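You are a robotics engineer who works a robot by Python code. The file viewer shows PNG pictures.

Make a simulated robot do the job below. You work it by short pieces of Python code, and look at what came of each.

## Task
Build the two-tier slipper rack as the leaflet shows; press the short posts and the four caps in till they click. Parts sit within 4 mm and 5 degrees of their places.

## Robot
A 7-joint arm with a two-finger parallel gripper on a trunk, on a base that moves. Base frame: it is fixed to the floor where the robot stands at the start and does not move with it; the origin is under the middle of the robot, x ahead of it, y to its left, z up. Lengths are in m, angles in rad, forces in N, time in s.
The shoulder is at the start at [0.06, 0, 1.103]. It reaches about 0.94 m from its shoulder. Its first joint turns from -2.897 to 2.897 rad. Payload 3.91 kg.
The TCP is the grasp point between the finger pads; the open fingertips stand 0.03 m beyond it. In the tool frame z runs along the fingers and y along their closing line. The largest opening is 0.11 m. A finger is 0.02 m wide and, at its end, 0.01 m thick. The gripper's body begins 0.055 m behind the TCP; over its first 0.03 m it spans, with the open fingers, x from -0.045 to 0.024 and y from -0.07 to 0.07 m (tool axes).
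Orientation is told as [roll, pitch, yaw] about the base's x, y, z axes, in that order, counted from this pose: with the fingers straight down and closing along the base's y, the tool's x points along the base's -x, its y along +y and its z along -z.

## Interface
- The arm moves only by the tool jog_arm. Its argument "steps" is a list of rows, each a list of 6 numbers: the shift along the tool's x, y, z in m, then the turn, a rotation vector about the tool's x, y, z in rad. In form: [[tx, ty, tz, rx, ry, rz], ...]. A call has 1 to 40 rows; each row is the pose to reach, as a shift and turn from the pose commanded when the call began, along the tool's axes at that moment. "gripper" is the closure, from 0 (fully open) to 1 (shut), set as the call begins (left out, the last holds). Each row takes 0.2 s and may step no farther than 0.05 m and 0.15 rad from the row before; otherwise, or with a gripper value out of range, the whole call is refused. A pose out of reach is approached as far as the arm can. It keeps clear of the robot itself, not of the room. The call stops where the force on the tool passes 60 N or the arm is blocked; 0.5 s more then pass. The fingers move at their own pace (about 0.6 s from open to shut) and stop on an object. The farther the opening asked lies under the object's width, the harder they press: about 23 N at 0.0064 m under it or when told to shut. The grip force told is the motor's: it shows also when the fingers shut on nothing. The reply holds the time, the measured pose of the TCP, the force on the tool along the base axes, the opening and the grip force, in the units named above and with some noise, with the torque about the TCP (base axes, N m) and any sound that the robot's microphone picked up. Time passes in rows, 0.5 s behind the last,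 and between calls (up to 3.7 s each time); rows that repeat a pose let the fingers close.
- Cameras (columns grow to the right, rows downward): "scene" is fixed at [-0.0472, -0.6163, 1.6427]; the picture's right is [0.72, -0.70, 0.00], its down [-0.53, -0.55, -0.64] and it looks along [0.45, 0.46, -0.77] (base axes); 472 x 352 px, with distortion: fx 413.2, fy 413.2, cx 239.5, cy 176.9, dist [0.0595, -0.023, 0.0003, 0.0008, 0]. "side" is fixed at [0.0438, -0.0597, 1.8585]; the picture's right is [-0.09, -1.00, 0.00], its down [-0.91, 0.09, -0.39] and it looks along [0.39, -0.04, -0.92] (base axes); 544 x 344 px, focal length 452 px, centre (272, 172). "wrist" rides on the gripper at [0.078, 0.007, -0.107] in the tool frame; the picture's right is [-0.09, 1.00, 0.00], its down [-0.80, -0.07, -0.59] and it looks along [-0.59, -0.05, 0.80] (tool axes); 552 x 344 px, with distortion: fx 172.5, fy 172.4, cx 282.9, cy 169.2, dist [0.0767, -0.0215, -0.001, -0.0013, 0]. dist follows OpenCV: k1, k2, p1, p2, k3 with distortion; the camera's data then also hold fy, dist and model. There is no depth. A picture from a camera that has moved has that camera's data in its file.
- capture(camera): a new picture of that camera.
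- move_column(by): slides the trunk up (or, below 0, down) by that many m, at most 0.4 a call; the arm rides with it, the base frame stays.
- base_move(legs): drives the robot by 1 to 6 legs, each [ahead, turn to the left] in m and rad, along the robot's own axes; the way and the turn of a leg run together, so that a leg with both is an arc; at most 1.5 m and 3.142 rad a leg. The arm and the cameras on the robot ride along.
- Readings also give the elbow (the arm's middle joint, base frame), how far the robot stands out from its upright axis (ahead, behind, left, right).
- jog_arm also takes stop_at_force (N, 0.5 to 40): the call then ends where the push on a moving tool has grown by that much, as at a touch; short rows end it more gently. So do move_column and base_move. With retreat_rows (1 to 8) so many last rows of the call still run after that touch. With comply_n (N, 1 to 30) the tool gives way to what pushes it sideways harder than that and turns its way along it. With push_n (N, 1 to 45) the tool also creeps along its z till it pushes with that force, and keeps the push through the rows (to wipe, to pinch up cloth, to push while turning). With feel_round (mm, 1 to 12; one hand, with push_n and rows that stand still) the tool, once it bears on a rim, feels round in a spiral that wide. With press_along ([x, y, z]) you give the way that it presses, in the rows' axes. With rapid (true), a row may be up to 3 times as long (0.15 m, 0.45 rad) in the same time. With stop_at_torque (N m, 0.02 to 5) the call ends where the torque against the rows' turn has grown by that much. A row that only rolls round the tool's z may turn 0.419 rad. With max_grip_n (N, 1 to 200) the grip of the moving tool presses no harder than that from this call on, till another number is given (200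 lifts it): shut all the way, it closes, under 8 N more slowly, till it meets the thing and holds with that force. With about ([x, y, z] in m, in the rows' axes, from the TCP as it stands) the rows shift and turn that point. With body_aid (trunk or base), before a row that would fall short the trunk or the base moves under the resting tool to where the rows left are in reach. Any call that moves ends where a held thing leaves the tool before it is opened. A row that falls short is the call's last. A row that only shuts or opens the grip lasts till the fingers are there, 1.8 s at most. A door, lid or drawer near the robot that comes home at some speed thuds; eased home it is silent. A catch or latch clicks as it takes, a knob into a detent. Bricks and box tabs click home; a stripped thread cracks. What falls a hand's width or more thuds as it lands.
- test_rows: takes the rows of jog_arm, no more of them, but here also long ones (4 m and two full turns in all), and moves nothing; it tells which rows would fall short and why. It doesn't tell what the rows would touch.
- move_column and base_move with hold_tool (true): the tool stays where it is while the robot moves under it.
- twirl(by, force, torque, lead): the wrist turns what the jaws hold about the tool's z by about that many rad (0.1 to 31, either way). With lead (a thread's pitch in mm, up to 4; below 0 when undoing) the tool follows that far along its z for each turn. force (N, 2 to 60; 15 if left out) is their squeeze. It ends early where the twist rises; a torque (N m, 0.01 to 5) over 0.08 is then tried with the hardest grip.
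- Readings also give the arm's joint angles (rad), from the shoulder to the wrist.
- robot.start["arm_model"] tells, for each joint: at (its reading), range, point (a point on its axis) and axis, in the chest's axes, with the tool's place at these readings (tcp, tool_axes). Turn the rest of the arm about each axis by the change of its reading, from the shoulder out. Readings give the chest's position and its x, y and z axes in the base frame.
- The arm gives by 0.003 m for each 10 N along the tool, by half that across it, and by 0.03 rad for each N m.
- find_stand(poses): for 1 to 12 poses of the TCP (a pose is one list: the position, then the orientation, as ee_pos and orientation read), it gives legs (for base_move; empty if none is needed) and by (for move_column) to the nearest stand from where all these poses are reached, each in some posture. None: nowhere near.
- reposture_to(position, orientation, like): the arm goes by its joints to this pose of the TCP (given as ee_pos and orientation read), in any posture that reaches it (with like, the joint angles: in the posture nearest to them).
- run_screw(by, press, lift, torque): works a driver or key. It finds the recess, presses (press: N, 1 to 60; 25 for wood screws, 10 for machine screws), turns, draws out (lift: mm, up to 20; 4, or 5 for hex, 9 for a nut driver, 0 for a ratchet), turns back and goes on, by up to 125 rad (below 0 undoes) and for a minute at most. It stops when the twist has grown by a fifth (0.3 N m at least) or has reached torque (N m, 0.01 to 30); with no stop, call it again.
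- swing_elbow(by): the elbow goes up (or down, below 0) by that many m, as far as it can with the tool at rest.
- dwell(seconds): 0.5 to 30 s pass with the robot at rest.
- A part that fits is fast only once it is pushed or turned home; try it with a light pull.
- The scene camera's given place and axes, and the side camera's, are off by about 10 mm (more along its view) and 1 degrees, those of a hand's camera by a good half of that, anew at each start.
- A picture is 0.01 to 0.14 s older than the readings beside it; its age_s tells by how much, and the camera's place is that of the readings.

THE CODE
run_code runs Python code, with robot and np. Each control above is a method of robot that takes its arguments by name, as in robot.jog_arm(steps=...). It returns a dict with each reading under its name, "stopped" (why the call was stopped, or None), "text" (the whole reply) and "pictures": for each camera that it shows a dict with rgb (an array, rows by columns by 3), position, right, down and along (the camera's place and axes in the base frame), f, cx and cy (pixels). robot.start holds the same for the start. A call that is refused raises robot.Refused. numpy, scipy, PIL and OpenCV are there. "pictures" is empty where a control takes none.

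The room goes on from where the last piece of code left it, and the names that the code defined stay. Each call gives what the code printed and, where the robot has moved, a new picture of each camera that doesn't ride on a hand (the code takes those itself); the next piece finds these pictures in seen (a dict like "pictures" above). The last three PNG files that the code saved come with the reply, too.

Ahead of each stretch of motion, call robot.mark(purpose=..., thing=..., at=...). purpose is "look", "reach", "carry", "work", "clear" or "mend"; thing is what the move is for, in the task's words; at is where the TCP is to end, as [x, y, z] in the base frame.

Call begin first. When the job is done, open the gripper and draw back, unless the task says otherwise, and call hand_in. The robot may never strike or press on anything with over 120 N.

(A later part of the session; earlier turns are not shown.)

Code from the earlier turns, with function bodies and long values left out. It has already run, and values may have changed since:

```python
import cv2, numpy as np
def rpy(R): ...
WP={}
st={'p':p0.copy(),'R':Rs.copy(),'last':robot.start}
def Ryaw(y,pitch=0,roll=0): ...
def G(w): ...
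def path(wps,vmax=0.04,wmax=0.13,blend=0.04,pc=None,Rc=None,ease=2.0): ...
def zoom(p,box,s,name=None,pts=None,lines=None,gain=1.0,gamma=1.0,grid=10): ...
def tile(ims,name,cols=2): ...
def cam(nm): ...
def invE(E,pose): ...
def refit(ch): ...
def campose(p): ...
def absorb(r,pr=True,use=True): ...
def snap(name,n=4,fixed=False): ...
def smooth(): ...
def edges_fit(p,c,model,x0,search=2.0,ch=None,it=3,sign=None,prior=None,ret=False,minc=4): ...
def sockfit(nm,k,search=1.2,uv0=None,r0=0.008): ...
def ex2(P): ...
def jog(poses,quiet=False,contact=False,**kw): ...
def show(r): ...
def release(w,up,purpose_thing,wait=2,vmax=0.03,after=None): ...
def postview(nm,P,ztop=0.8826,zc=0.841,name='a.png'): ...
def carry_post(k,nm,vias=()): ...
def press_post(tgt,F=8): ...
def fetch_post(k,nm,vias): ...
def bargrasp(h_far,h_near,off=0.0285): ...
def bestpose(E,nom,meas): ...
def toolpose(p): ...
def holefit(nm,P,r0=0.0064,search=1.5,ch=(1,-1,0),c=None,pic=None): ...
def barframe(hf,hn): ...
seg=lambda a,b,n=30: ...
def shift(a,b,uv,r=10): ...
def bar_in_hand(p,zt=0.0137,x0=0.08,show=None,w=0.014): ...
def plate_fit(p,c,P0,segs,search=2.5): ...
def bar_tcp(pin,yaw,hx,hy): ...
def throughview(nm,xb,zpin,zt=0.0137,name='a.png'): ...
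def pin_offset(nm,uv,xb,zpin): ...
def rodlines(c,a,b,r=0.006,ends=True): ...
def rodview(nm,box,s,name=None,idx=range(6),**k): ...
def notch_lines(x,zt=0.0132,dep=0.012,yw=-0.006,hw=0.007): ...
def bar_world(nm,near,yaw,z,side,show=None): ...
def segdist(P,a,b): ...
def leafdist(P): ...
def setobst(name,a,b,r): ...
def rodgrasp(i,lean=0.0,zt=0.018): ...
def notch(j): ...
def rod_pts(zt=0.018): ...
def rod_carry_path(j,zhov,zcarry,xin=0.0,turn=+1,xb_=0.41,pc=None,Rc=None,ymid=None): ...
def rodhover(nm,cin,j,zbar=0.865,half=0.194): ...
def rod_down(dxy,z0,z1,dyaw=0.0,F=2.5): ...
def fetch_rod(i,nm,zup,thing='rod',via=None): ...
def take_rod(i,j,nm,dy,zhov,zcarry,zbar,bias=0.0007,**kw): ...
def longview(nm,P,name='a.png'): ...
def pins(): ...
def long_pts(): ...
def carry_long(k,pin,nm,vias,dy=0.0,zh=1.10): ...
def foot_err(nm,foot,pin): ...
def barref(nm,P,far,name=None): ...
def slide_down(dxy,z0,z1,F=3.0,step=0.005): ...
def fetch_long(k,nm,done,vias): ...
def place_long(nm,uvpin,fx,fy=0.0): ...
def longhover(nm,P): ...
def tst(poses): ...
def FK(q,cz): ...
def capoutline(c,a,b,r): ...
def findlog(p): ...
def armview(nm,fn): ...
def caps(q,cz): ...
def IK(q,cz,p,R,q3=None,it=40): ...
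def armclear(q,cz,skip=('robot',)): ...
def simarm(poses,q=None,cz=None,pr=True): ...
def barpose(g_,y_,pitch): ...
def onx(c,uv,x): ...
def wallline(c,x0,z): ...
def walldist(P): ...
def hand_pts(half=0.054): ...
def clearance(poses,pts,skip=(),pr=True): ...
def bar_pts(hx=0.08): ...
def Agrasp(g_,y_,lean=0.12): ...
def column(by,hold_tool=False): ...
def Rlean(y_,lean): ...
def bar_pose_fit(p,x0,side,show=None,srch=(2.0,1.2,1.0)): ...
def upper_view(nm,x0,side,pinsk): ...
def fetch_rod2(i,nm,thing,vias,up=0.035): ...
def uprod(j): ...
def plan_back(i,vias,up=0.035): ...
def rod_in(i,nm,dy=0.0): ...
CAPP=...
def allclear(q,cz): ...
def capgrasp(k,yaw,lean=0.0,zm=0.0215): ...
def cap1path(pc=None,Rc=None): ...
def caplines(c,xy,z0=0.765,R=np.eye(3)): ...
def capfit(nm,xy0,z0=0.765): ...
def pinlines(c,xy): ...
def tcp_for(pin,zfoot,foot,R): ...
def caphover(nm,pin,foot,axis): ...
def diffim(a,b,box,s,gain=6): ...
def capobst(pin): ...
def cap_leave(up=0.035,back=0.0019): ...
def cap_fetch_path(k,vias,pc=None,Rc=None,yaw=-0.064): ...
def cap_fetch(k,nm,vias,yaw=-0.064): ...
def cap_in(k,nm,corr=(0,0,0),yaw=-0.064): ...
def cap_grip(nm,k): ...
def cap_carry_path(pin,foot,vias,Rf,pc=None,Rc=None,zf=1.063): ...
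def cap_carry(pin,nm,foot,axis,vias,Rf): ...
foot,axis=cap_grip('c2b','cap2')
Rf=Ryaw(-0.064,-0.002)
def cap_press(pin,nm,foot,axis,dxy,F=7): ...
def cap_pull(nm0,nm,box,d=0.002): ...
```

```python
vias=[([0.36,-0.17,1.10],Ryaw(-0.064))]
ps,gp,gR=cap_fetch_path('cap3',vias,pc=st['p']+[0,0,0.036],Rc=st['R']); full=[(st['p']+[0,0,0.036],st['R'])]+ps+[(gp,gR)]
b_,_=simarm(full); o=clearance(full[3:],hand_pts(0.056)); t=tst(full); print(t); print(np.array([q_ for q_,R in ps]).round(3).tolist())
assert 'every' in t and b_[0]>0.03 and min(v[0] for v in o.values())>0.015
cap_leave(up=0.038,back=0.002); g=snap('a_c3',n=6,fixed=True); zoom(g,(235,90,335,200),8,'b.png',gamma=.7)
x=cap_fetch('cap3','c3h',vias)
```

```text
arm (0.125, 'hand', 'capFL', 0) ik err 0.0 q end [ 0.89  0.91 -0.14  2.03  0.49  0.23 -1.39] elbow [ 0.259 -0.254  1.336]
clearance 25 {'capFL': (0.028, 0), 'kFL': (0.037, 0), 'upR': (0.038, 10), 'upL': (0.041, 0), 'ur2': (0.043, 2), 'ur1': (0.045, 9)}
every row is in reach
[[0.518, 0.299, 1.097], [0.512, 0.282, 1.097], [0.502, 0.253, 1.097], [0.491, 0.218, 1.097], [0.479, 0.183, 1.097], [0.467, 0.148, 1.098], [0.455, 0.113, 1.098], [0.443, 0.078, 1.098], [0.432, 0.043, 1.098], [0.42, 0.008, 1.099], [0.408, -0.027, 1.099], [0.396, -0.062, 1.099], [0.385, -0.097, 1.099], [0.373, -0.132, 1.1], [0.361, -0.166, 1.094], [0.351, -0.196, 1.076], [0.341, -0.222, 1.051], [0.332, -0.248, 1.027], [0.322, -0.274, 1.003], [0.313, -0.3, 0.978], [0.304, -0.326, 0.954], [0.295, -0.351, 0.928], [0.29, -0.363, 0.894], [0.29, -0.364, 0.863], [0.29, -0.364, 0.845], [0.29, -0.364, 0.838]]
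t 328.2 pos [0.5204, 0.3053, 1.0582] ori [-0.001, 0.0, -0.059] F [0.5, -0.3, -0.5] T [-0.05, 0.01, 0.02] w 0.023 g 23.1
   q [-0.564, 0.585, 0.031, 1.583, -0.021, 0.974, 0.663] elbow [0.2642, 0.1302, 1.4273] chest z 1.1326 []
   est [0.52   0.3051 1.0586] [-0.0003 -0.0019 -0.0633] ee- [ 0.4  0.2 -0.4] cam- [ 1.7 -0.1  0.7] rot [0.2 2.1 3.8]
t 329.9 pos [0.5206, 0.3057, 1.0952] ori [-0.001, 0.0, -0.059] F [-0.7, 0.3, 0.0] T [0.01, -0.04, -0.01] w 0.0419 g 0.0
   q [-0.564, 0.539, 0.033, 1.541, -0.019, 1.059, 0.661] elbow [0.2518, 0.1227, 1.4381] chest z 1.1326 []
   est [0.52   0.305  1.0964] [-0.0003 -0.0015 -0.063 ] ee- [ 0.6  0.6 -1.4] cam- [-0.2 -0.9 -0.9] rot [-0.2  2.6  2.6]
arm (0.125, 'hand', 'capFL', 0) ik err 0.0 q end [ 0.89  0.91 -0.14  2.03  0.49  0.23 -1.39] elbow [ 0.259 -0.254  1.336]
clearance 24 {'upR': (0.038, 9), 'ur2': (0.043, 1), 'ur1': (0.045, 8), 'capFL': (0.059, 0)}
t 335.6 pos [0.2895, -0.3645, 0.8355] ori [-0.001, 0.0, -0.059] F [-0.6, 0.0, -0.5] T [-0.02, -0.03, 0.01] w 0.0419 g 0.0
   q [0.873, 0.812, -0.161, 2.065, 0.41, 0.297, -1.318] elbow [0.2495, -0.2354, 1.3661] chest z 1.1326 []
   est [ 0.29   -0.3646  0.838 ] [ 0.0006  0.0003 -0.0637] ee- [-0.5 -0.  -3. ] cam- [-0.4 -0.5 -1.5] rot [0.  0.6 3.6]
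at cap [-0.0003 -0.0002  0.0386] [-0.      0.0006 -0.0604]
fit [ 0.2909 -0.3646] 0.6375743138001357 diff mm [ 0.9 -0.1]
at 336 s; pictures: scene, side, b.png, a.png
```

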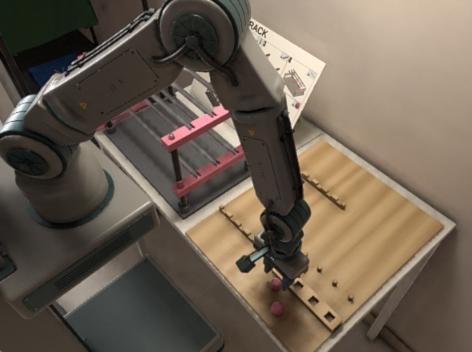

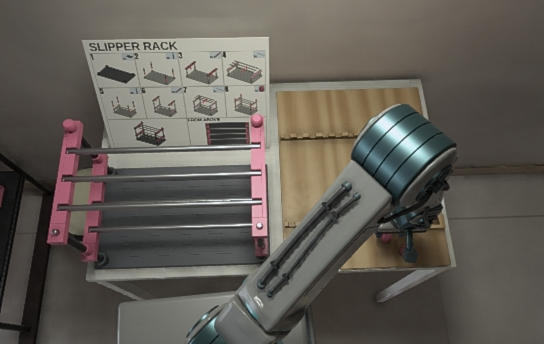

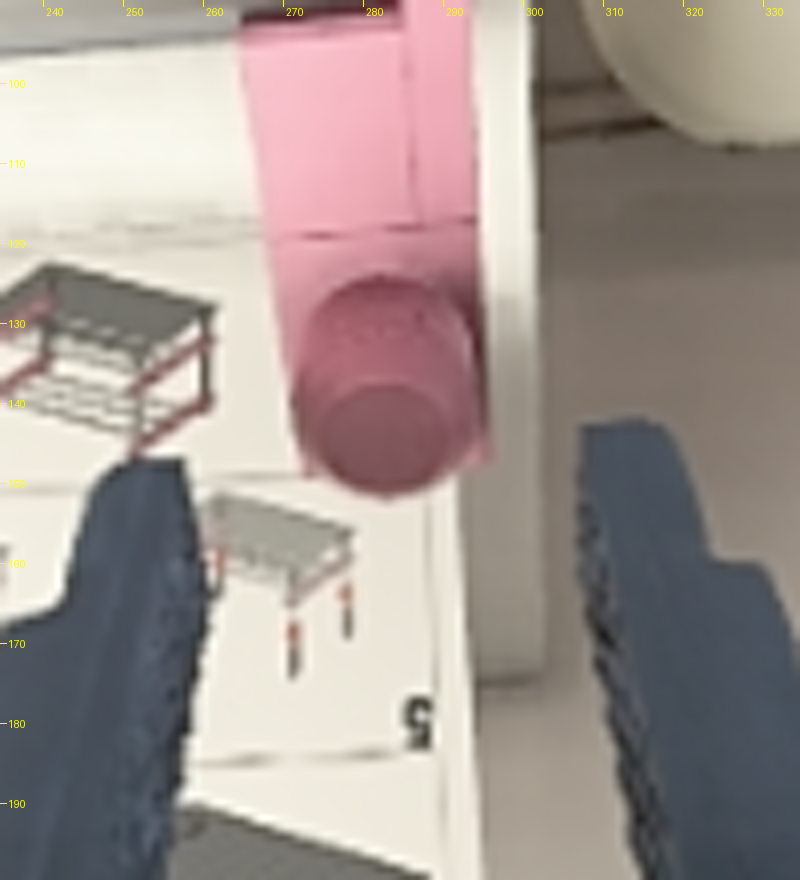

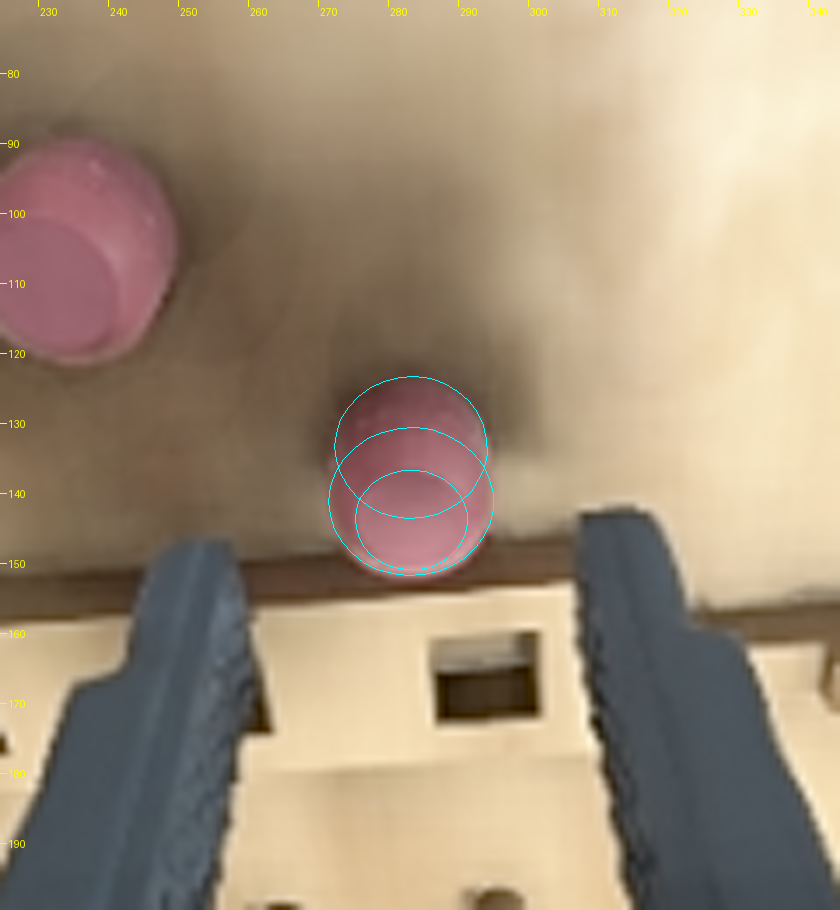

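```python
CAPP['cap3']=np.array([0.2903,-0.3645])
r=cap_in('cap3','c3g',(0.0002,0.0001,0.0006))
```

```text
t 337.6 pos [0.2893, -0.3624, 0.7972] ori [-0.001, 0.002, -0.059] F [-0.4, 0.2, 0.5] T [0.01, 0.01, -0.01] w 0.0419 g 0.1
   q [0.909, 0.906, -0.115, 2.035, 0.419, 0.223, -1.328] elbow [0.2561, -0.2572, 1.3359] chest z 1.1326 []
   est [ 0.2904 -0.3643  0.7989] [ 0.0001  0.0003 -0.0638] ee- [-1.2  2.  -1.9] cam- [-0.9 -0.9 -0.1] rot [-0.4  1.1  3.3]
[ 0.2899 -0.3641  0.7985] [-0.0005  0.001  -0.0607]
at 338 s; pictures: scene, side, a.png
```

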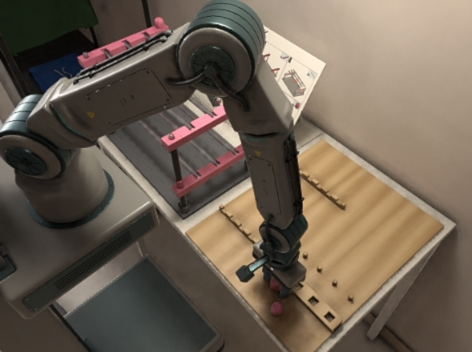

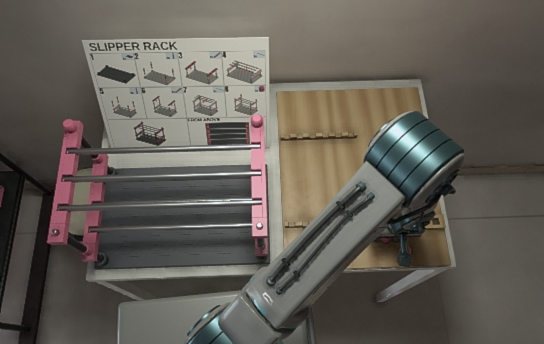

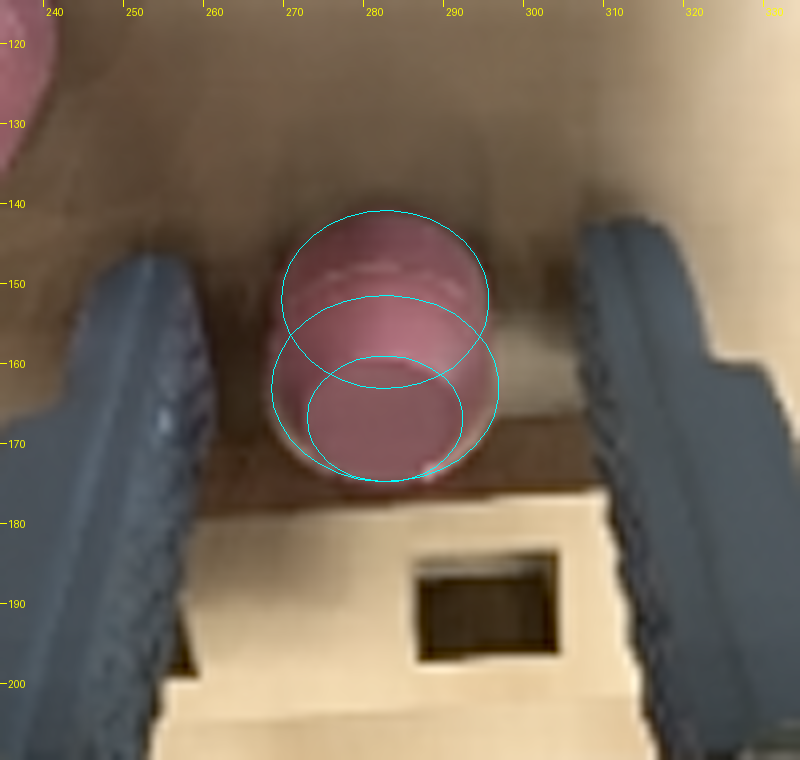

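```python
Rf=Ryaw(-0.064,0.0); vias=[([0.34,-0.18,1.105],Rf),([0.35,0.08,1.105],Rf)]
ps=cap_carry_path('NL',np.array([0,0,0.0335]),vias,Rf); t=tst(ps+[(tcp_for('NL',1.02,np.array([0,0,0.0335]),Rf),Rf)]); print(t); assert 'every' in t
foot,axis=cap_grip('c3b','cap3')
cap_carry('NL','c3c',foot,axis,vias,Rf)
```

```text
every row is in reach
t 338.6 pos [0.2894, -0.3625, 0.7971] ori [-0.001, 0.0, -0.059] F [0.4, -0.7, -0.2] T [0.01, -0.03, 0.03] w 0.0233 g 23.0
   q [0.909, 0.908, -0.115, 2.033, 0.419, 0.223, -1.328] elbow [0.2561, -0.2572, 1.3359] chest z 1.1326 ['mean force: [-0.15, -0.27, 0.08]']
   est [ 0.2904 -0.3643  0.7989] [ 0.0001  0.0003 -0.0638] ee- [-1.   1.8 -1.8] cam- [-0.8 -1.1  0. ] rot [-0.5 -0.3  3.2]
foot [-0.0003  0.      0.0334] axis [-0.     -0.0004 -1.    ]
arm (0.135, 'hand', 'kNL', 25) ik err 0.0 q end [-0.6   0.2   0.36  2.09 -0.09  0.87  1.08] elbow [0.143 0.073 1.498]
clearance 22 {'upR': (0.04, 13), 'ur0': (0.047, 19), 'ur1': (0.059, 13)}
[[0.29, -0.364, 0.805], [0.29, -0.364, 0.824], [0.291, -0.36, 0.855], [0.296, -0.343, 0.888], [0.302, -0.32, 0.918], [0.308, -0.298, 0.948], [0.314, -0.275, 0.978], [0.32, -0.253, 1.008], [0.326, -0.231, 1.037], [0.332, -0.208, 1.067], [0.338, -0.18, 1.092], [0.341, -0.145, 1.104], [0.343, -0.107, 1.105], [0.344, -0.069, 1.105], [0.346, -0.032, 1.105], [0.347, 0.006, 1.105], [0.348, 0.044, 1.105], [0.347, 0.082, 1.105], [0.342, 0.119, 1.105], [0.334, 0.156, 1.104], [0.326, 0.193, 1.104], [0.319, 0.23, 1.103], [0.311, 0.267, 1.103], [0.305, 0.298, 1.103], [0.301, 0.317, 1.102], [0.3, 0.318, 1.096]]
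t 344.3 pos [0.3005, 0.3192, 1.0955] ori [-0.001, 0.0, -0.059] F [0.2, 0.2, 0.0] T [0.01, -0.02, -0.04] w 0.0233 g 22.6
   q [-0.574, 0.201, 0.389, 2.087, -0.099, 0.869, 1.082] elbow [0.1453, 0.076, 1.4972] chest z 1.1327 []
   est [0.3002 0.3182 1.096 ] [-0.0003 -0.0001 -0.0637] ee- [ 0.1  1.  -0.9] cam- [-0.  -0.1 -1.7] rot [-0.9 -0.3  3.5]
foot [0.3006 0.3183 1.0621] off pin mm [-0.1  0.1] axis [-0.0003  0.0005  1.    ]
at 344 s; pictures: scene, side, a.png, b.png
```

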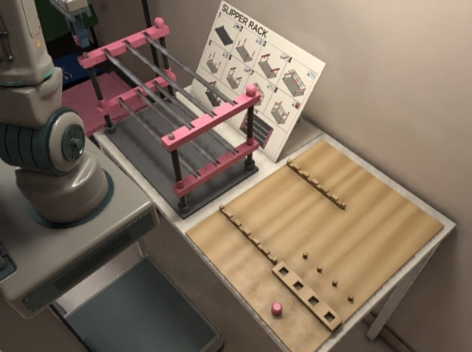

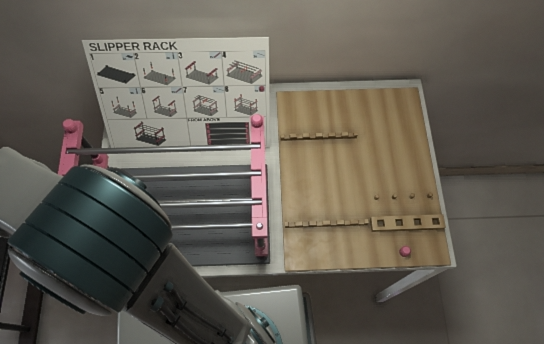

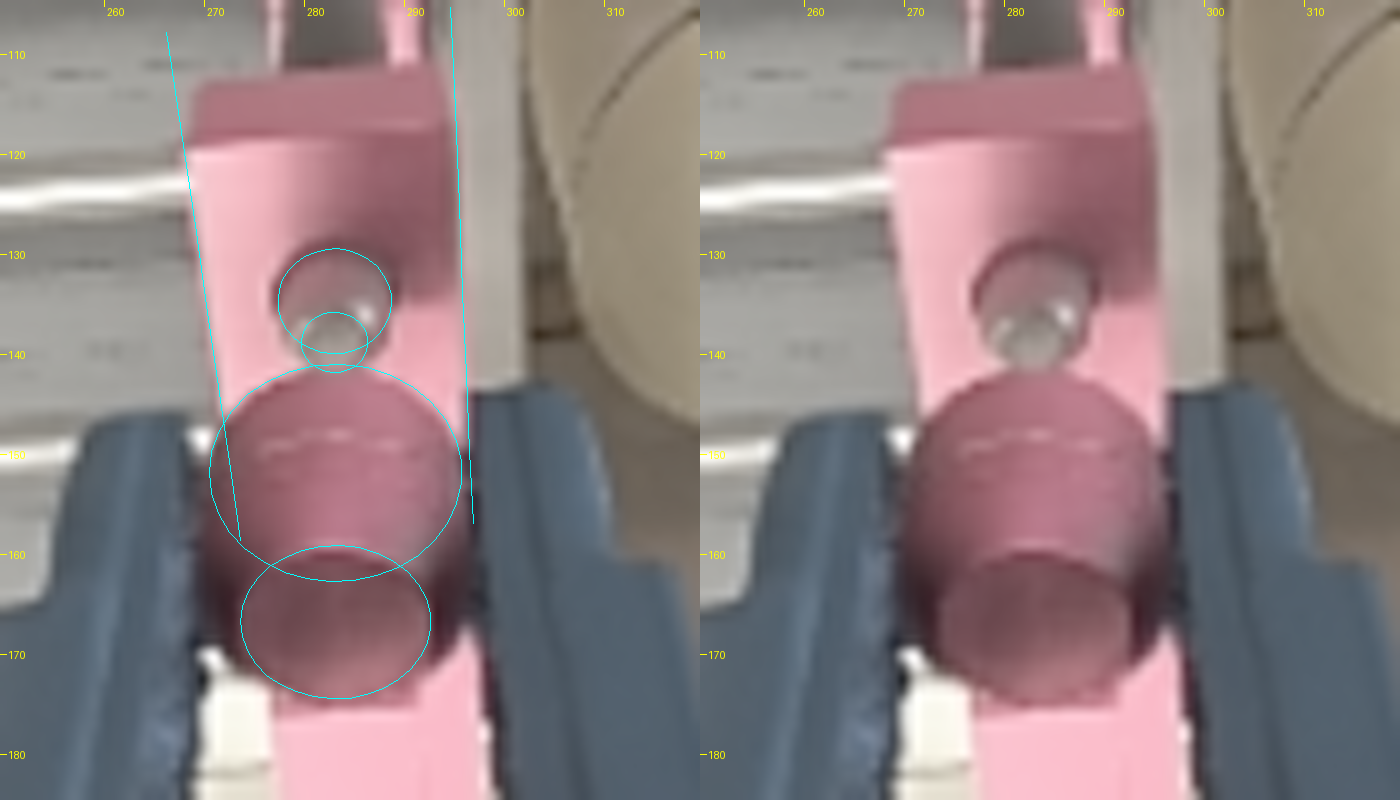

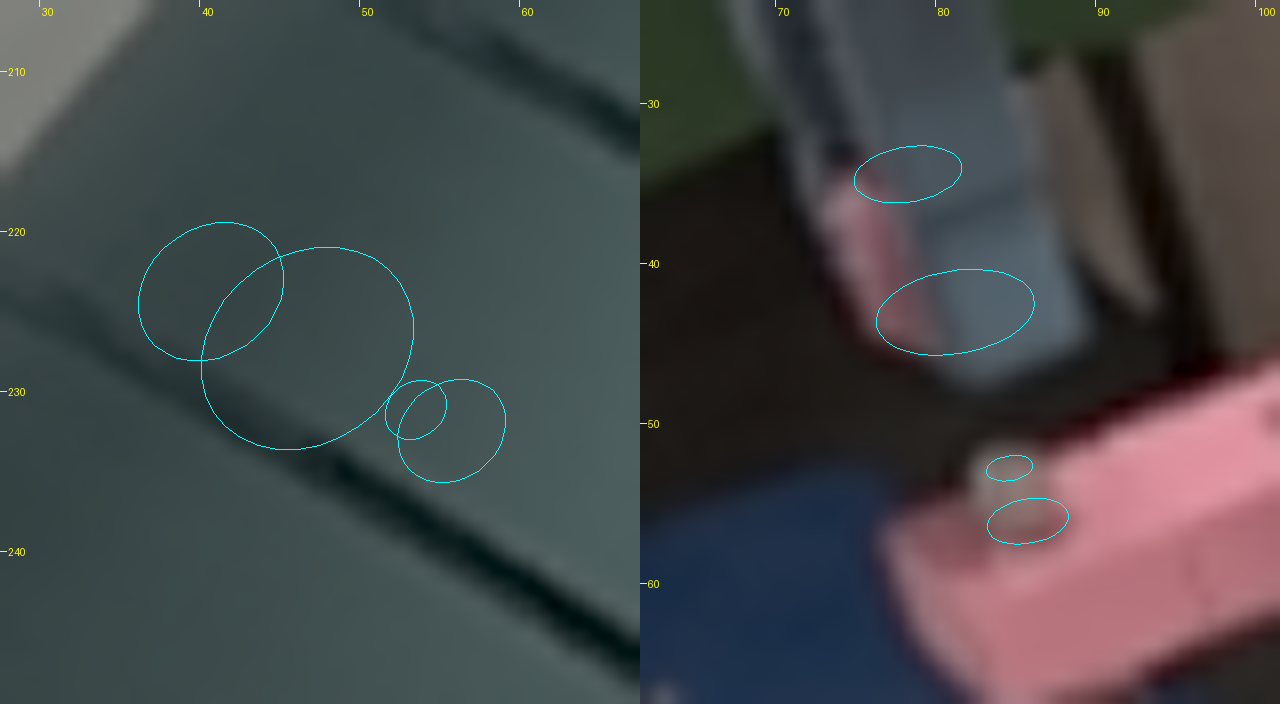

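```python
r=cap_press('NL','c3d',foot,axis,[-0.0005,-0.0001])
```

```text
t 347.7 pos [0.3003, 0.3187, 1.0571] ori [-0.001, 0.0, -0.059] F [-0.3, -1.3, -0.6] T [-0.03, -0.02, -0.02] w 0.0233 g 23.0
   q [-0.595, 0.269, 0.375, 2.133, -0.141, 0.764, 1.122] elbow [0.1653, 0.0881, 1.4876] chest z 1.1327 ['heard: snap', "stopped in row 13: the force on the tool changed by as much as was asked; the commanded pose now lies on the row's line, as far along as the tool got"]
   est [0.2997 0.3181 1.0575] [-0.0003 -0.0001 -0.0637] ee- [ 0.6  0.6 -0.4] cam- [1.4 1.5 0.4] rot [-0.8  0.7  4.6]
seat 1.0581480053792816 rows 13
foot [0.3004 0.3185 1.024 ] off pin mm [-0.3  0.3] axis [0.0007 0.0006 1.    ]
at 348 s; pictures: scene, side, a.png, b.png
```

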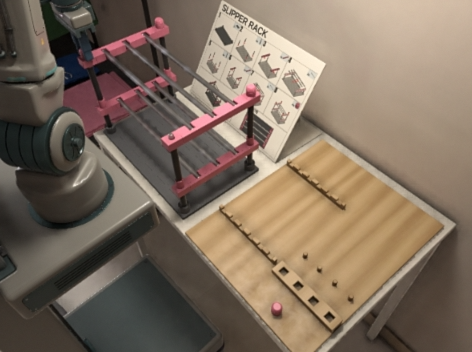

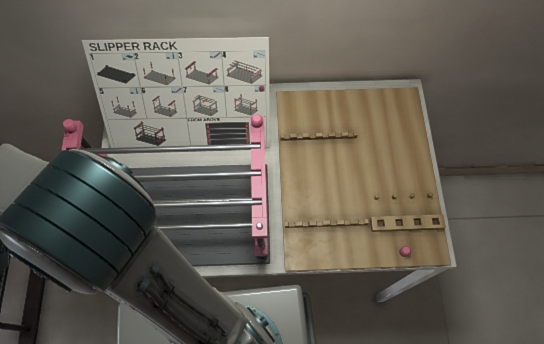

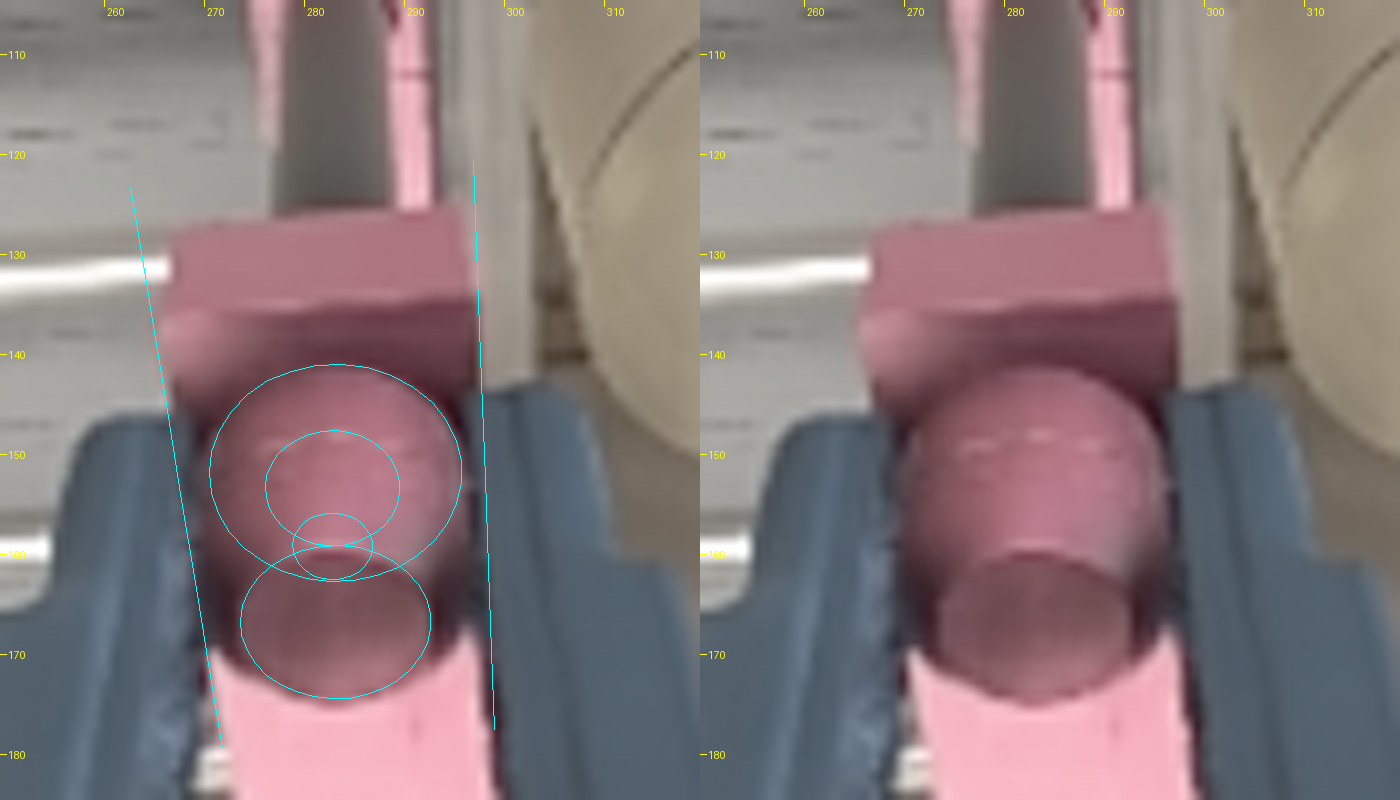

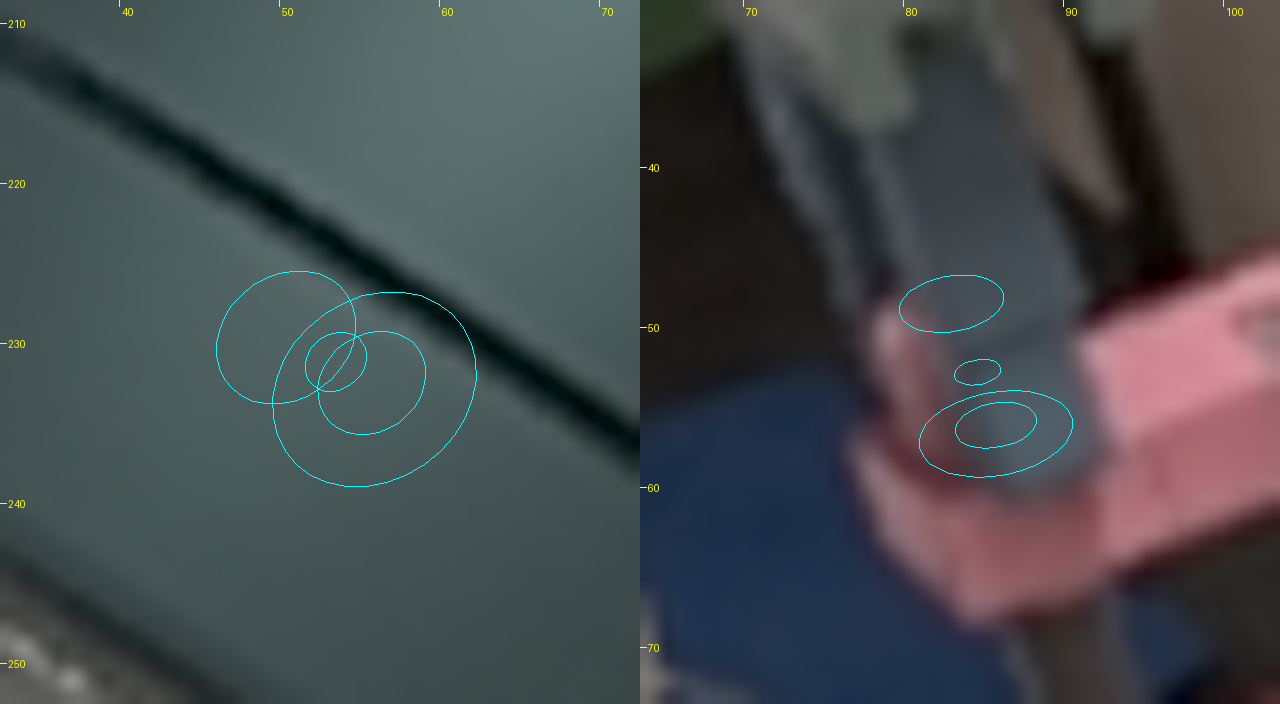

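```python
def cap_pull(nm0,nm,box,d=0.002):
    p=st['p'].copy(); R=st['R'].copy(); robot.mark(purpose='work',thing='cap',at=list(p+[0,0,d]))
    r=jog([(p+[0,0,d],R)]*4,contact=True); snap(nm,n=8,fixed=True); a,b=WP[nm0],WP[nm]
    tile([zoom(b,(230,60,340,190),4,gamma=.7),diffim(a,b,(230,60,340,190),4,3),zoom(b['scene'],box,4,gamma=.7),diffim(a['scene'],b['scene'],box,4,3)],'a.png',4)
cap_pull('c3d','c3f',(70,0,180,120))
capobst('NL'); f0=np.array([0,0,0.0335])
for dz in(0.06,0.09,0.12):
  for yaw in(-0.064,0.5):
    R=Ryaw(yaw); up=np.array([0,0,dz]); gp,gR=capgrasp('cap4',-0.064)
    ps=[(np.array([0.35,0.08,1.11]),gR),(np.array([0.34,-0.17,1.11]),gR),(gp+up+[0,0,0.1],gR),(gp+up,gR),(np.array([0.275,-0.19,1.105])+up,R),(tcp_for('NR',1.066,f0,R)+up,R),(tcp_for('NR',1.018,f0,R)+up,R)]
    print(dz,yaw,tst(ps)[:300])
```

```text
t 348.6 pos [0.3, 0.3189, 1.0587] ori [-0.001, 0.0, -0.059] F [0.0, 0.9, -1.2] T [0.03, -0.01, 0.0] w 0.0233 g 22.8
   q [-0.593, 0.265, 0.377, 2.133, -0.138, 0.766, 1.119] elbow [0.1624, 0.0885, 1.4888] chest z 1.1327 ['mean force: [0.72, 0.17, -1.89]']
   est [0.2997 0.3181 1.0595] [-0.0003 -0.0001 -0.0637] ee- [ 0.3  0.8 -0.8] cam- [-0.3  0.1 -1.7] rot [0.2 1.1 3.5]
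0.06 -0.064 every row is in reach
0.06 0.5 every row is in reach
0.09 -0.064 every row is in reach
0.09 0.5 every row is in reach
0.12 -0.064 every row is in reach
0.12 0.5 every row is in reach
at 349 s; pictures: scene, side, a.png
```

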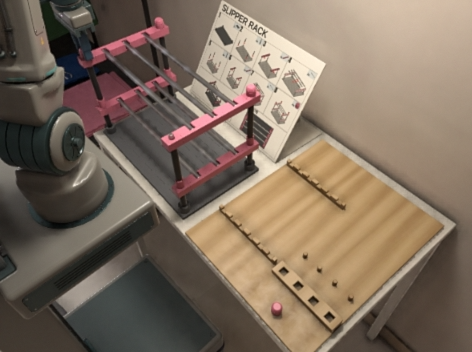

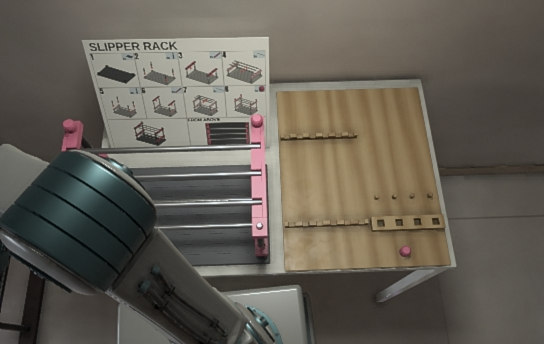

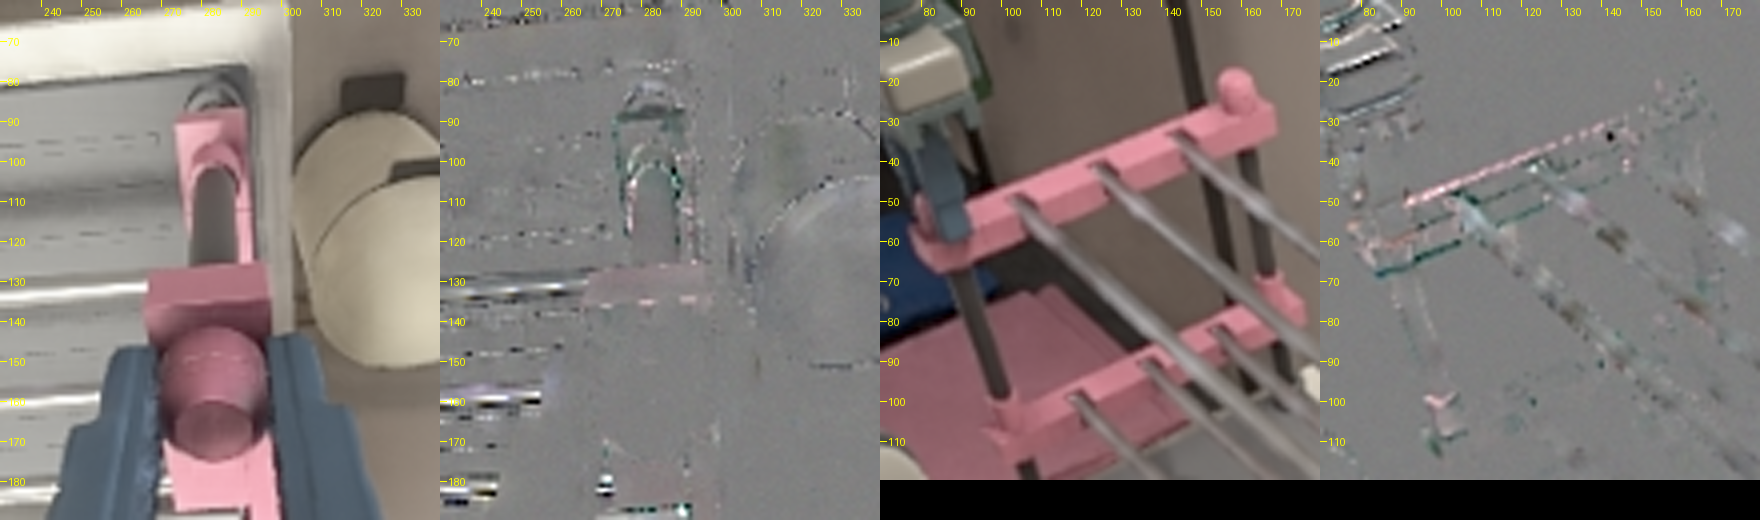

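```python
gp,gR=capgrasp('cap4',-0.064); DZ=0.08
def c4path(pc=None,Rc=None): return path([([0.35,0.08,1.10],gR),([0.335,-0.18,1.10],gR),(gp+[0,0,0.04+DZ+0.02],gR),(gp+[0,0,0.04+DZ],gR)],vmax=0.038,wmax=0.135,blend=[0.05,0.05,0.015],ease=3,pc=pc,Rc=Rc)
ps=c4path(st['p']+[0,0,0.036],st['R']); full=[(st['p']+[0,0,0.036],st['R'])]+ps
b_,q=simarm(full); o=clearance(full[3:],hand_pts(0.056)); t=tst(full); print(t)
Rf=Ryaw(-0.064); ps2=cap_carry_path('NR',f0,[([0.272,-0.17,1.105],Rf)],Rf,pc=gp,Rc=gR)
b2,q2=simarm([(gp+[0,0,0.04],gR),(gp,gR)]+ps2+[(tcp_for('NR',1.022,f0,Rf),Rf)],q=q,cz=1.1327-DZ); print(allclear(q2,1.1327-DZ))
assert 'every' in t and b_[0]>0.03 and b2[0]>0.03 and min(v[0] for v in o.values())>0.015
cap_leave(up=0.038,back=0.002); g=snap('a_c4',n=6,fixed=True); zoom(g,(235,90,335,200),8,'b.png',gamma=.7)
robot.mark(purpose='reach',thing='cap',at=list(gp))
ps=c4path(); assert 'every' in tst(ps); r=jog(ps,gripper=G(0.042))
r=column(-DZ)
g=snap('c4h',n=6,fixed=True); c=cam('c4h'); print('at cap',toolpose(g)[0]-gp,rpy(toolpose(g)[1]))
zoom(g,(225,70,345,200),7,'a.png',lines=caplines(c,CAPP['cap4']),gamma=.7)
```

```text
arm (0.123, 'hand', 'capNL', 0) ik err 0.0 q end [ 0.85  0.66 -0.34  2.04  0.43  0.51 -1.44] elbow [ 0.222 -0.204  1.412]
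clearance 23 {'capNL': (0.028, 0), 'kNL': (0.037, 0), 'upR': (0.039, 10), 'upL': (0.04, 0), 'ur0': (0.044, 2), 'ur1': (0.056, 10)}
every row is in reach
arm (0.095, 'hand', 'kNR', 19) ik err 0.0 q end [ 0.14 -0.33 -0.11  2.49 -0.04  0.98 -0.16] elbow [-0.028  0.008  1.424]
{}
t 349.1 pos [0.2994, 0.3192, 1.0586] ori [-0.001, 0.0, -0.059] F [0.7, -0.1, -1.3] T [0.0, -0.03, -0.01] w 0.0233 g 23.4
   q [-0.595, 0.269, 0.375, 2.133, -0.141, 0.763, 1.121] elbow [0.1632, 0.086, 1.491] chest z 1.1328 []
   est [0.2997 0.3181 1.0575] [-0.0003 -0.0001 -0.0637] ee- [-0.3  1.1  1.1] cam- [ 0.4 -0.8  1.1] rot [-0.1  0.   2.9]
t 350.8 pos [0.2991, 0.3181, 1.095] ori [-0.001, 0.0, -0.059] F [-0.4, -0.2, 1.0] T [-0.01, 0.0, 0.01] w 0.0421 g 0.1
   q [-0.578, 0.201, 0.387, 2.091, -0.099, 0.867, 1.082] elbow [0.1457, 0.0738, 1.4976] chest z 1.1327 []
   est [0.2995 0.3183 1.0953] [-0.0003 -0.     -0.0633] ee- [-0.6 -0.  -0.5] cam- [ 0.3  1.5 -0.9] rot [-0.4 -0.3  3.1]
t 356.2 pos [0.2496, -0.403, 0.9165] ori [-0.001, 0.0, -0.059] F [-0.1, -0.6, -0.6] T [-0.01, -0.03, 0.03] w 0.0421 g 0.1
   q [0.873, 0.653, -0.312, 2.046, 0.4, 0.501, -1.419] elbow [0.2207, -0.2062, 1.4107] chest z 1.1327 []
   est [ 0.251  -0.4034  0.9181] [ 0.0003  0.0003 -0.064 ] ee- [-1.6  0.4 -2. ] cam- [-0.3  0.1 -2. ] rot [-0.3  0.9  3.8]
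t 357.8 pos [0.2497, -0.4032, 0.8374] ori [-0.001, 0.0, -0.059] F [-0.3, -0.7, 0.0] T [0.03, 0.01, -0.01] w 0.0421 g 0.0
   q [0.859, 0.654, -0.33, 2.047, 0.419, 0.504, -1.435] elbow [0.2195, -0.2055, 1.3318] chest z 1.0532 []
   est [ 0.2499 -0.4033  0.8373] [-0.0006  0.0005 -0.0603] ee- [0. 0. 0.] cam- [ 0.5 -0.1 -0.2] rot [ 0.4  0.5 -1.3]
at cap [-0.0013  0.0001  0.0388] [-0.0006  0.0005 -0.0603]
at 358 s; pictures: scene, side, b.png, a.png
```

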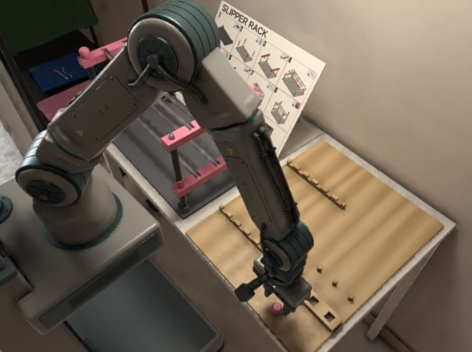

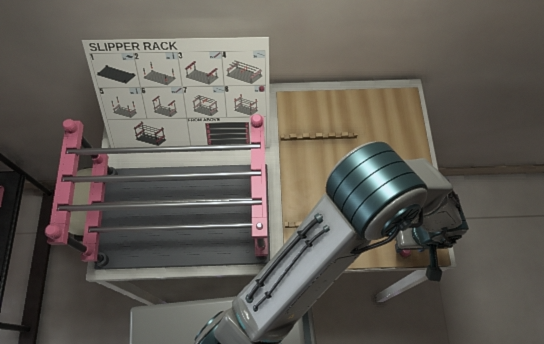

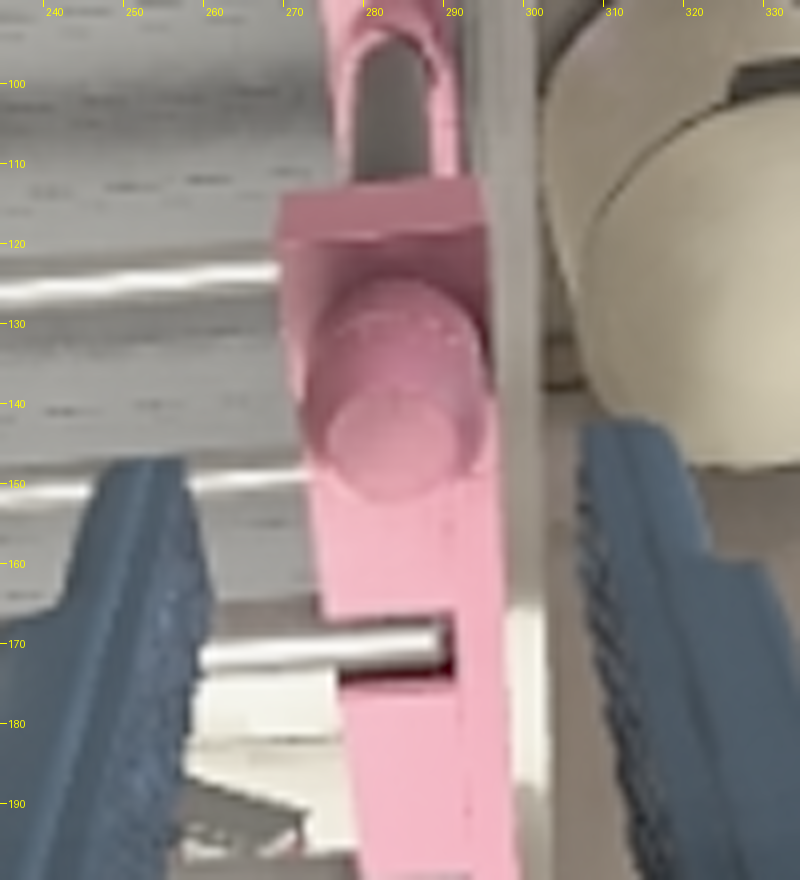

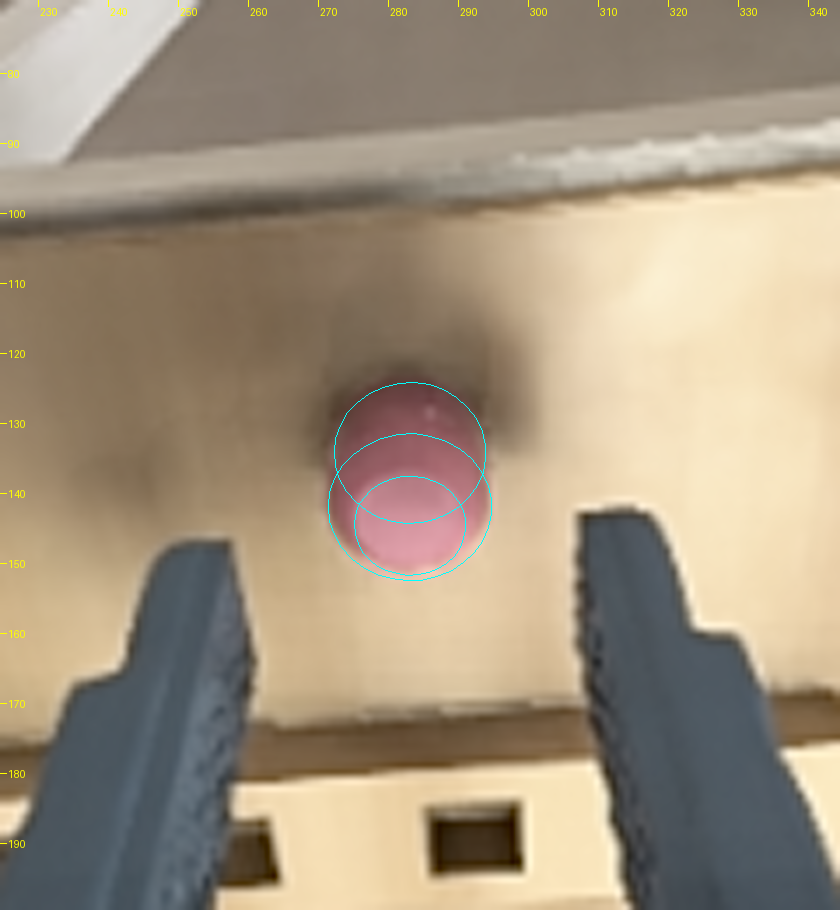

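```python
CAPP['cap4']=np.array([0.251,-0.4035])
r=cap_in('cap4','c4g',(0.0,0.0,0.0005))
Rf=Ryaw(-0.064); vias=[([0.272,-0.17,1.105],Rf)]
ps=cap_carry_path('NR',f0,vias,Rf); print(tst(ps+[(tcp_for('NR',1.018,f0,Rf),Rf)]))
q=st['last']['joint angles']; cz=st['last']['chest position'][2]; best=9
for p_,R_ in ps+[(tcp_for('NR',1.018,f0,Rf),Rf)]:
    q,e=IK(q,cz,p_,R_); P=hand_pts(0.056)@R_.T+p_
    for nm,a,b,r_ in caps(q,cz)[:2]: best=min(best,segdist(P,a,b).min()-r_)
print('hand to own upper arm',best,q)
```

```text
t 359.7 pos [0.252, -0.4023, 0.8003] ori [-0.001, 0.001, -0.069] F [-0.1, 1.0, -0.1] T [0.01, 0.01, 0.01] w 0.0421 g 0.1
   q [0.901, 0.738, -0.274, 2.037, 0.456, 0.426, -1.456] elbow [0.2257, -0.2313, 1.3098] chest z 1.0532 []
   est [ 0.252  -0.4029  0.7992] [-0.0002  0.0001 -0.0666] ee- [1.  1.2 1.3] cam- [ 2.9  1.1 -0.4] rot [-0.5  0.5 -5.2]
[ 0.2524 -0.4027  0.7993] [-0.0006  0.0005 -0.0692]
every row is in reach
hand to own upper arm 0.0871670597721684 [ 0.1665 -0.3232 -0.0884  2.5015 -0.0343  0.9623 -0.1668]
at 360 s; pictures: scene, side, a.png
```

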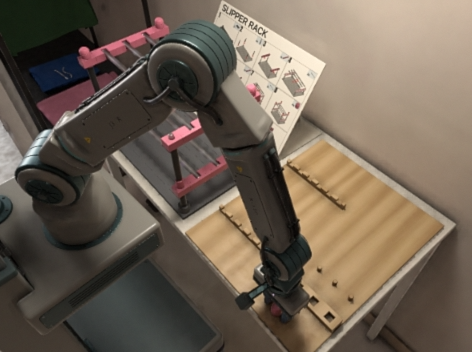

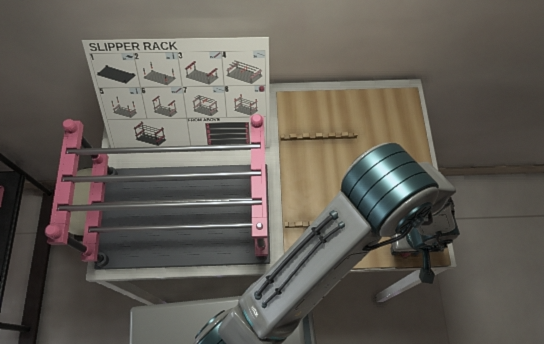

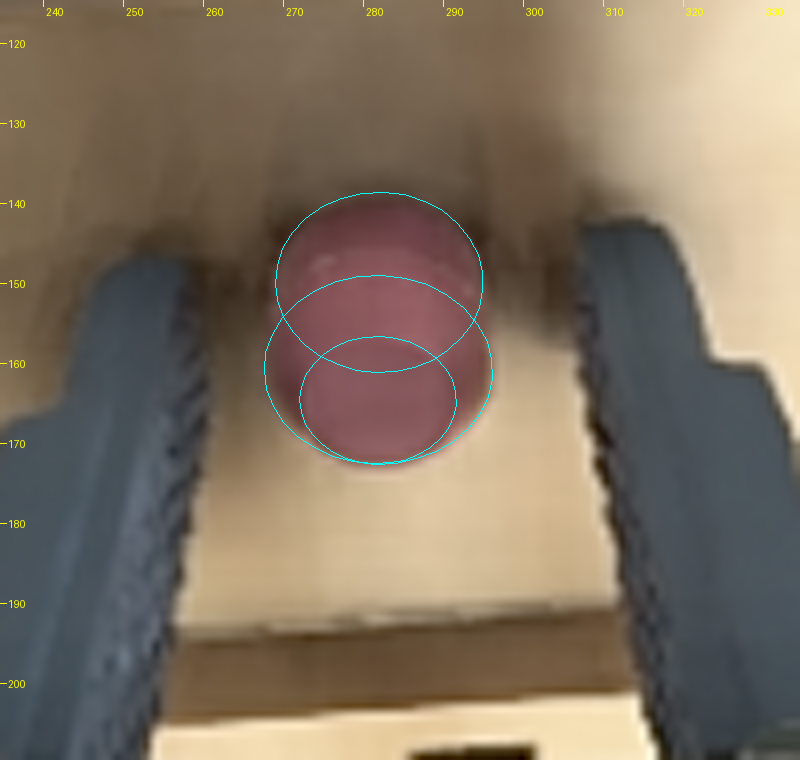

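```python
foot,axis=cap_grip('c4b','cap4')
cap_carry('NR','c4c',foot,axis,vias,Rf)
```

```text
t 360.7 pos [0.2522, -0.4024, 0.8004] ori [-0.001, -0.001, -0.069] F [0.3, -0.5, 0.0] T [0.02, 0.02, 0.02] w 0.0227 g 22.9
   q [0.901, 0.738, -0.272, 2.035, 0.456, 0.424, -1.456] elbow [0.2257, -0.2313, 1.3098] chest z 1.0532 ['mean force: [-0.02, 0.32, 0.14]']
   est [ 0.252  -0.4029  0.7992] [-0.0002  0.0001 -0.0666] ee- [0.2 0.5 1.2] cam- [ 2.   0.4 -0.6] rot [-0.7 -0.8 -2.5]
foot [0.0016 0.     0.0344] axis [-0.0007 -0.0008 -1.    ]
arm (0.118, 'upper', 'upR', 0) ik err 0.0 q end [ 0.17 -0.38 -0.08  2.4  -0.03  1.12 -0.16] elbow [-0.045  0.015  1.42 ]
clearance 13 {}
[[0.252, -0.403, 0.805], [0.252, -0.403, 0.823], [0.252, -0.399, 0.853], [0.254, -0.38, 0.883], [0.256, -0.356, 0.909], [0.258, -0.331, 0.935], [0.26, -0.306, 0.961], [0.262, -0.281, 0.988], [0.265, -0.257, 1.014], [0.267, -0.232, 1.04], [0.269, -0.207, 1.066], [0.271, -0.18, 1.089], [0.273, -0.146, 1.102], [0.275, -0.11, 1.104], [0.277, -0.08, 1.104], [0.278, -0.062, 1.103], [0.278, -0.061, 1.097]]
t 364.4 pos [0.2773, -0.0596, 1.0966] ori [-0.001, -0.001, -0.069] F [0.8, -0.2, -0.4] T [-0.02, 0.02, 0.01] w 0.0227 g 22.9
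   q [0.225, -0.384, -0.037, 2.4, -0.016, 1.126, -0.183] elbow [-0.0481, 0.0199, 1.4181] chest z 1.0532 []
   est [ 0.2775 -0.061   1.0975] [-0.0002 -0.0006 -0.0653] ee- [-0.3  1.7 -0.8] cam- [-1.1  0.1  1.8] rot [-0.6 -0.2 -5.9]
foot [ 0.2756 -0.0606  1.0633] off pin mm [-0.4  0.6] axis [ 0.0004 -0.0002  1.    ]
at 364 s; pictures: scene, side, a.png, b.png
```

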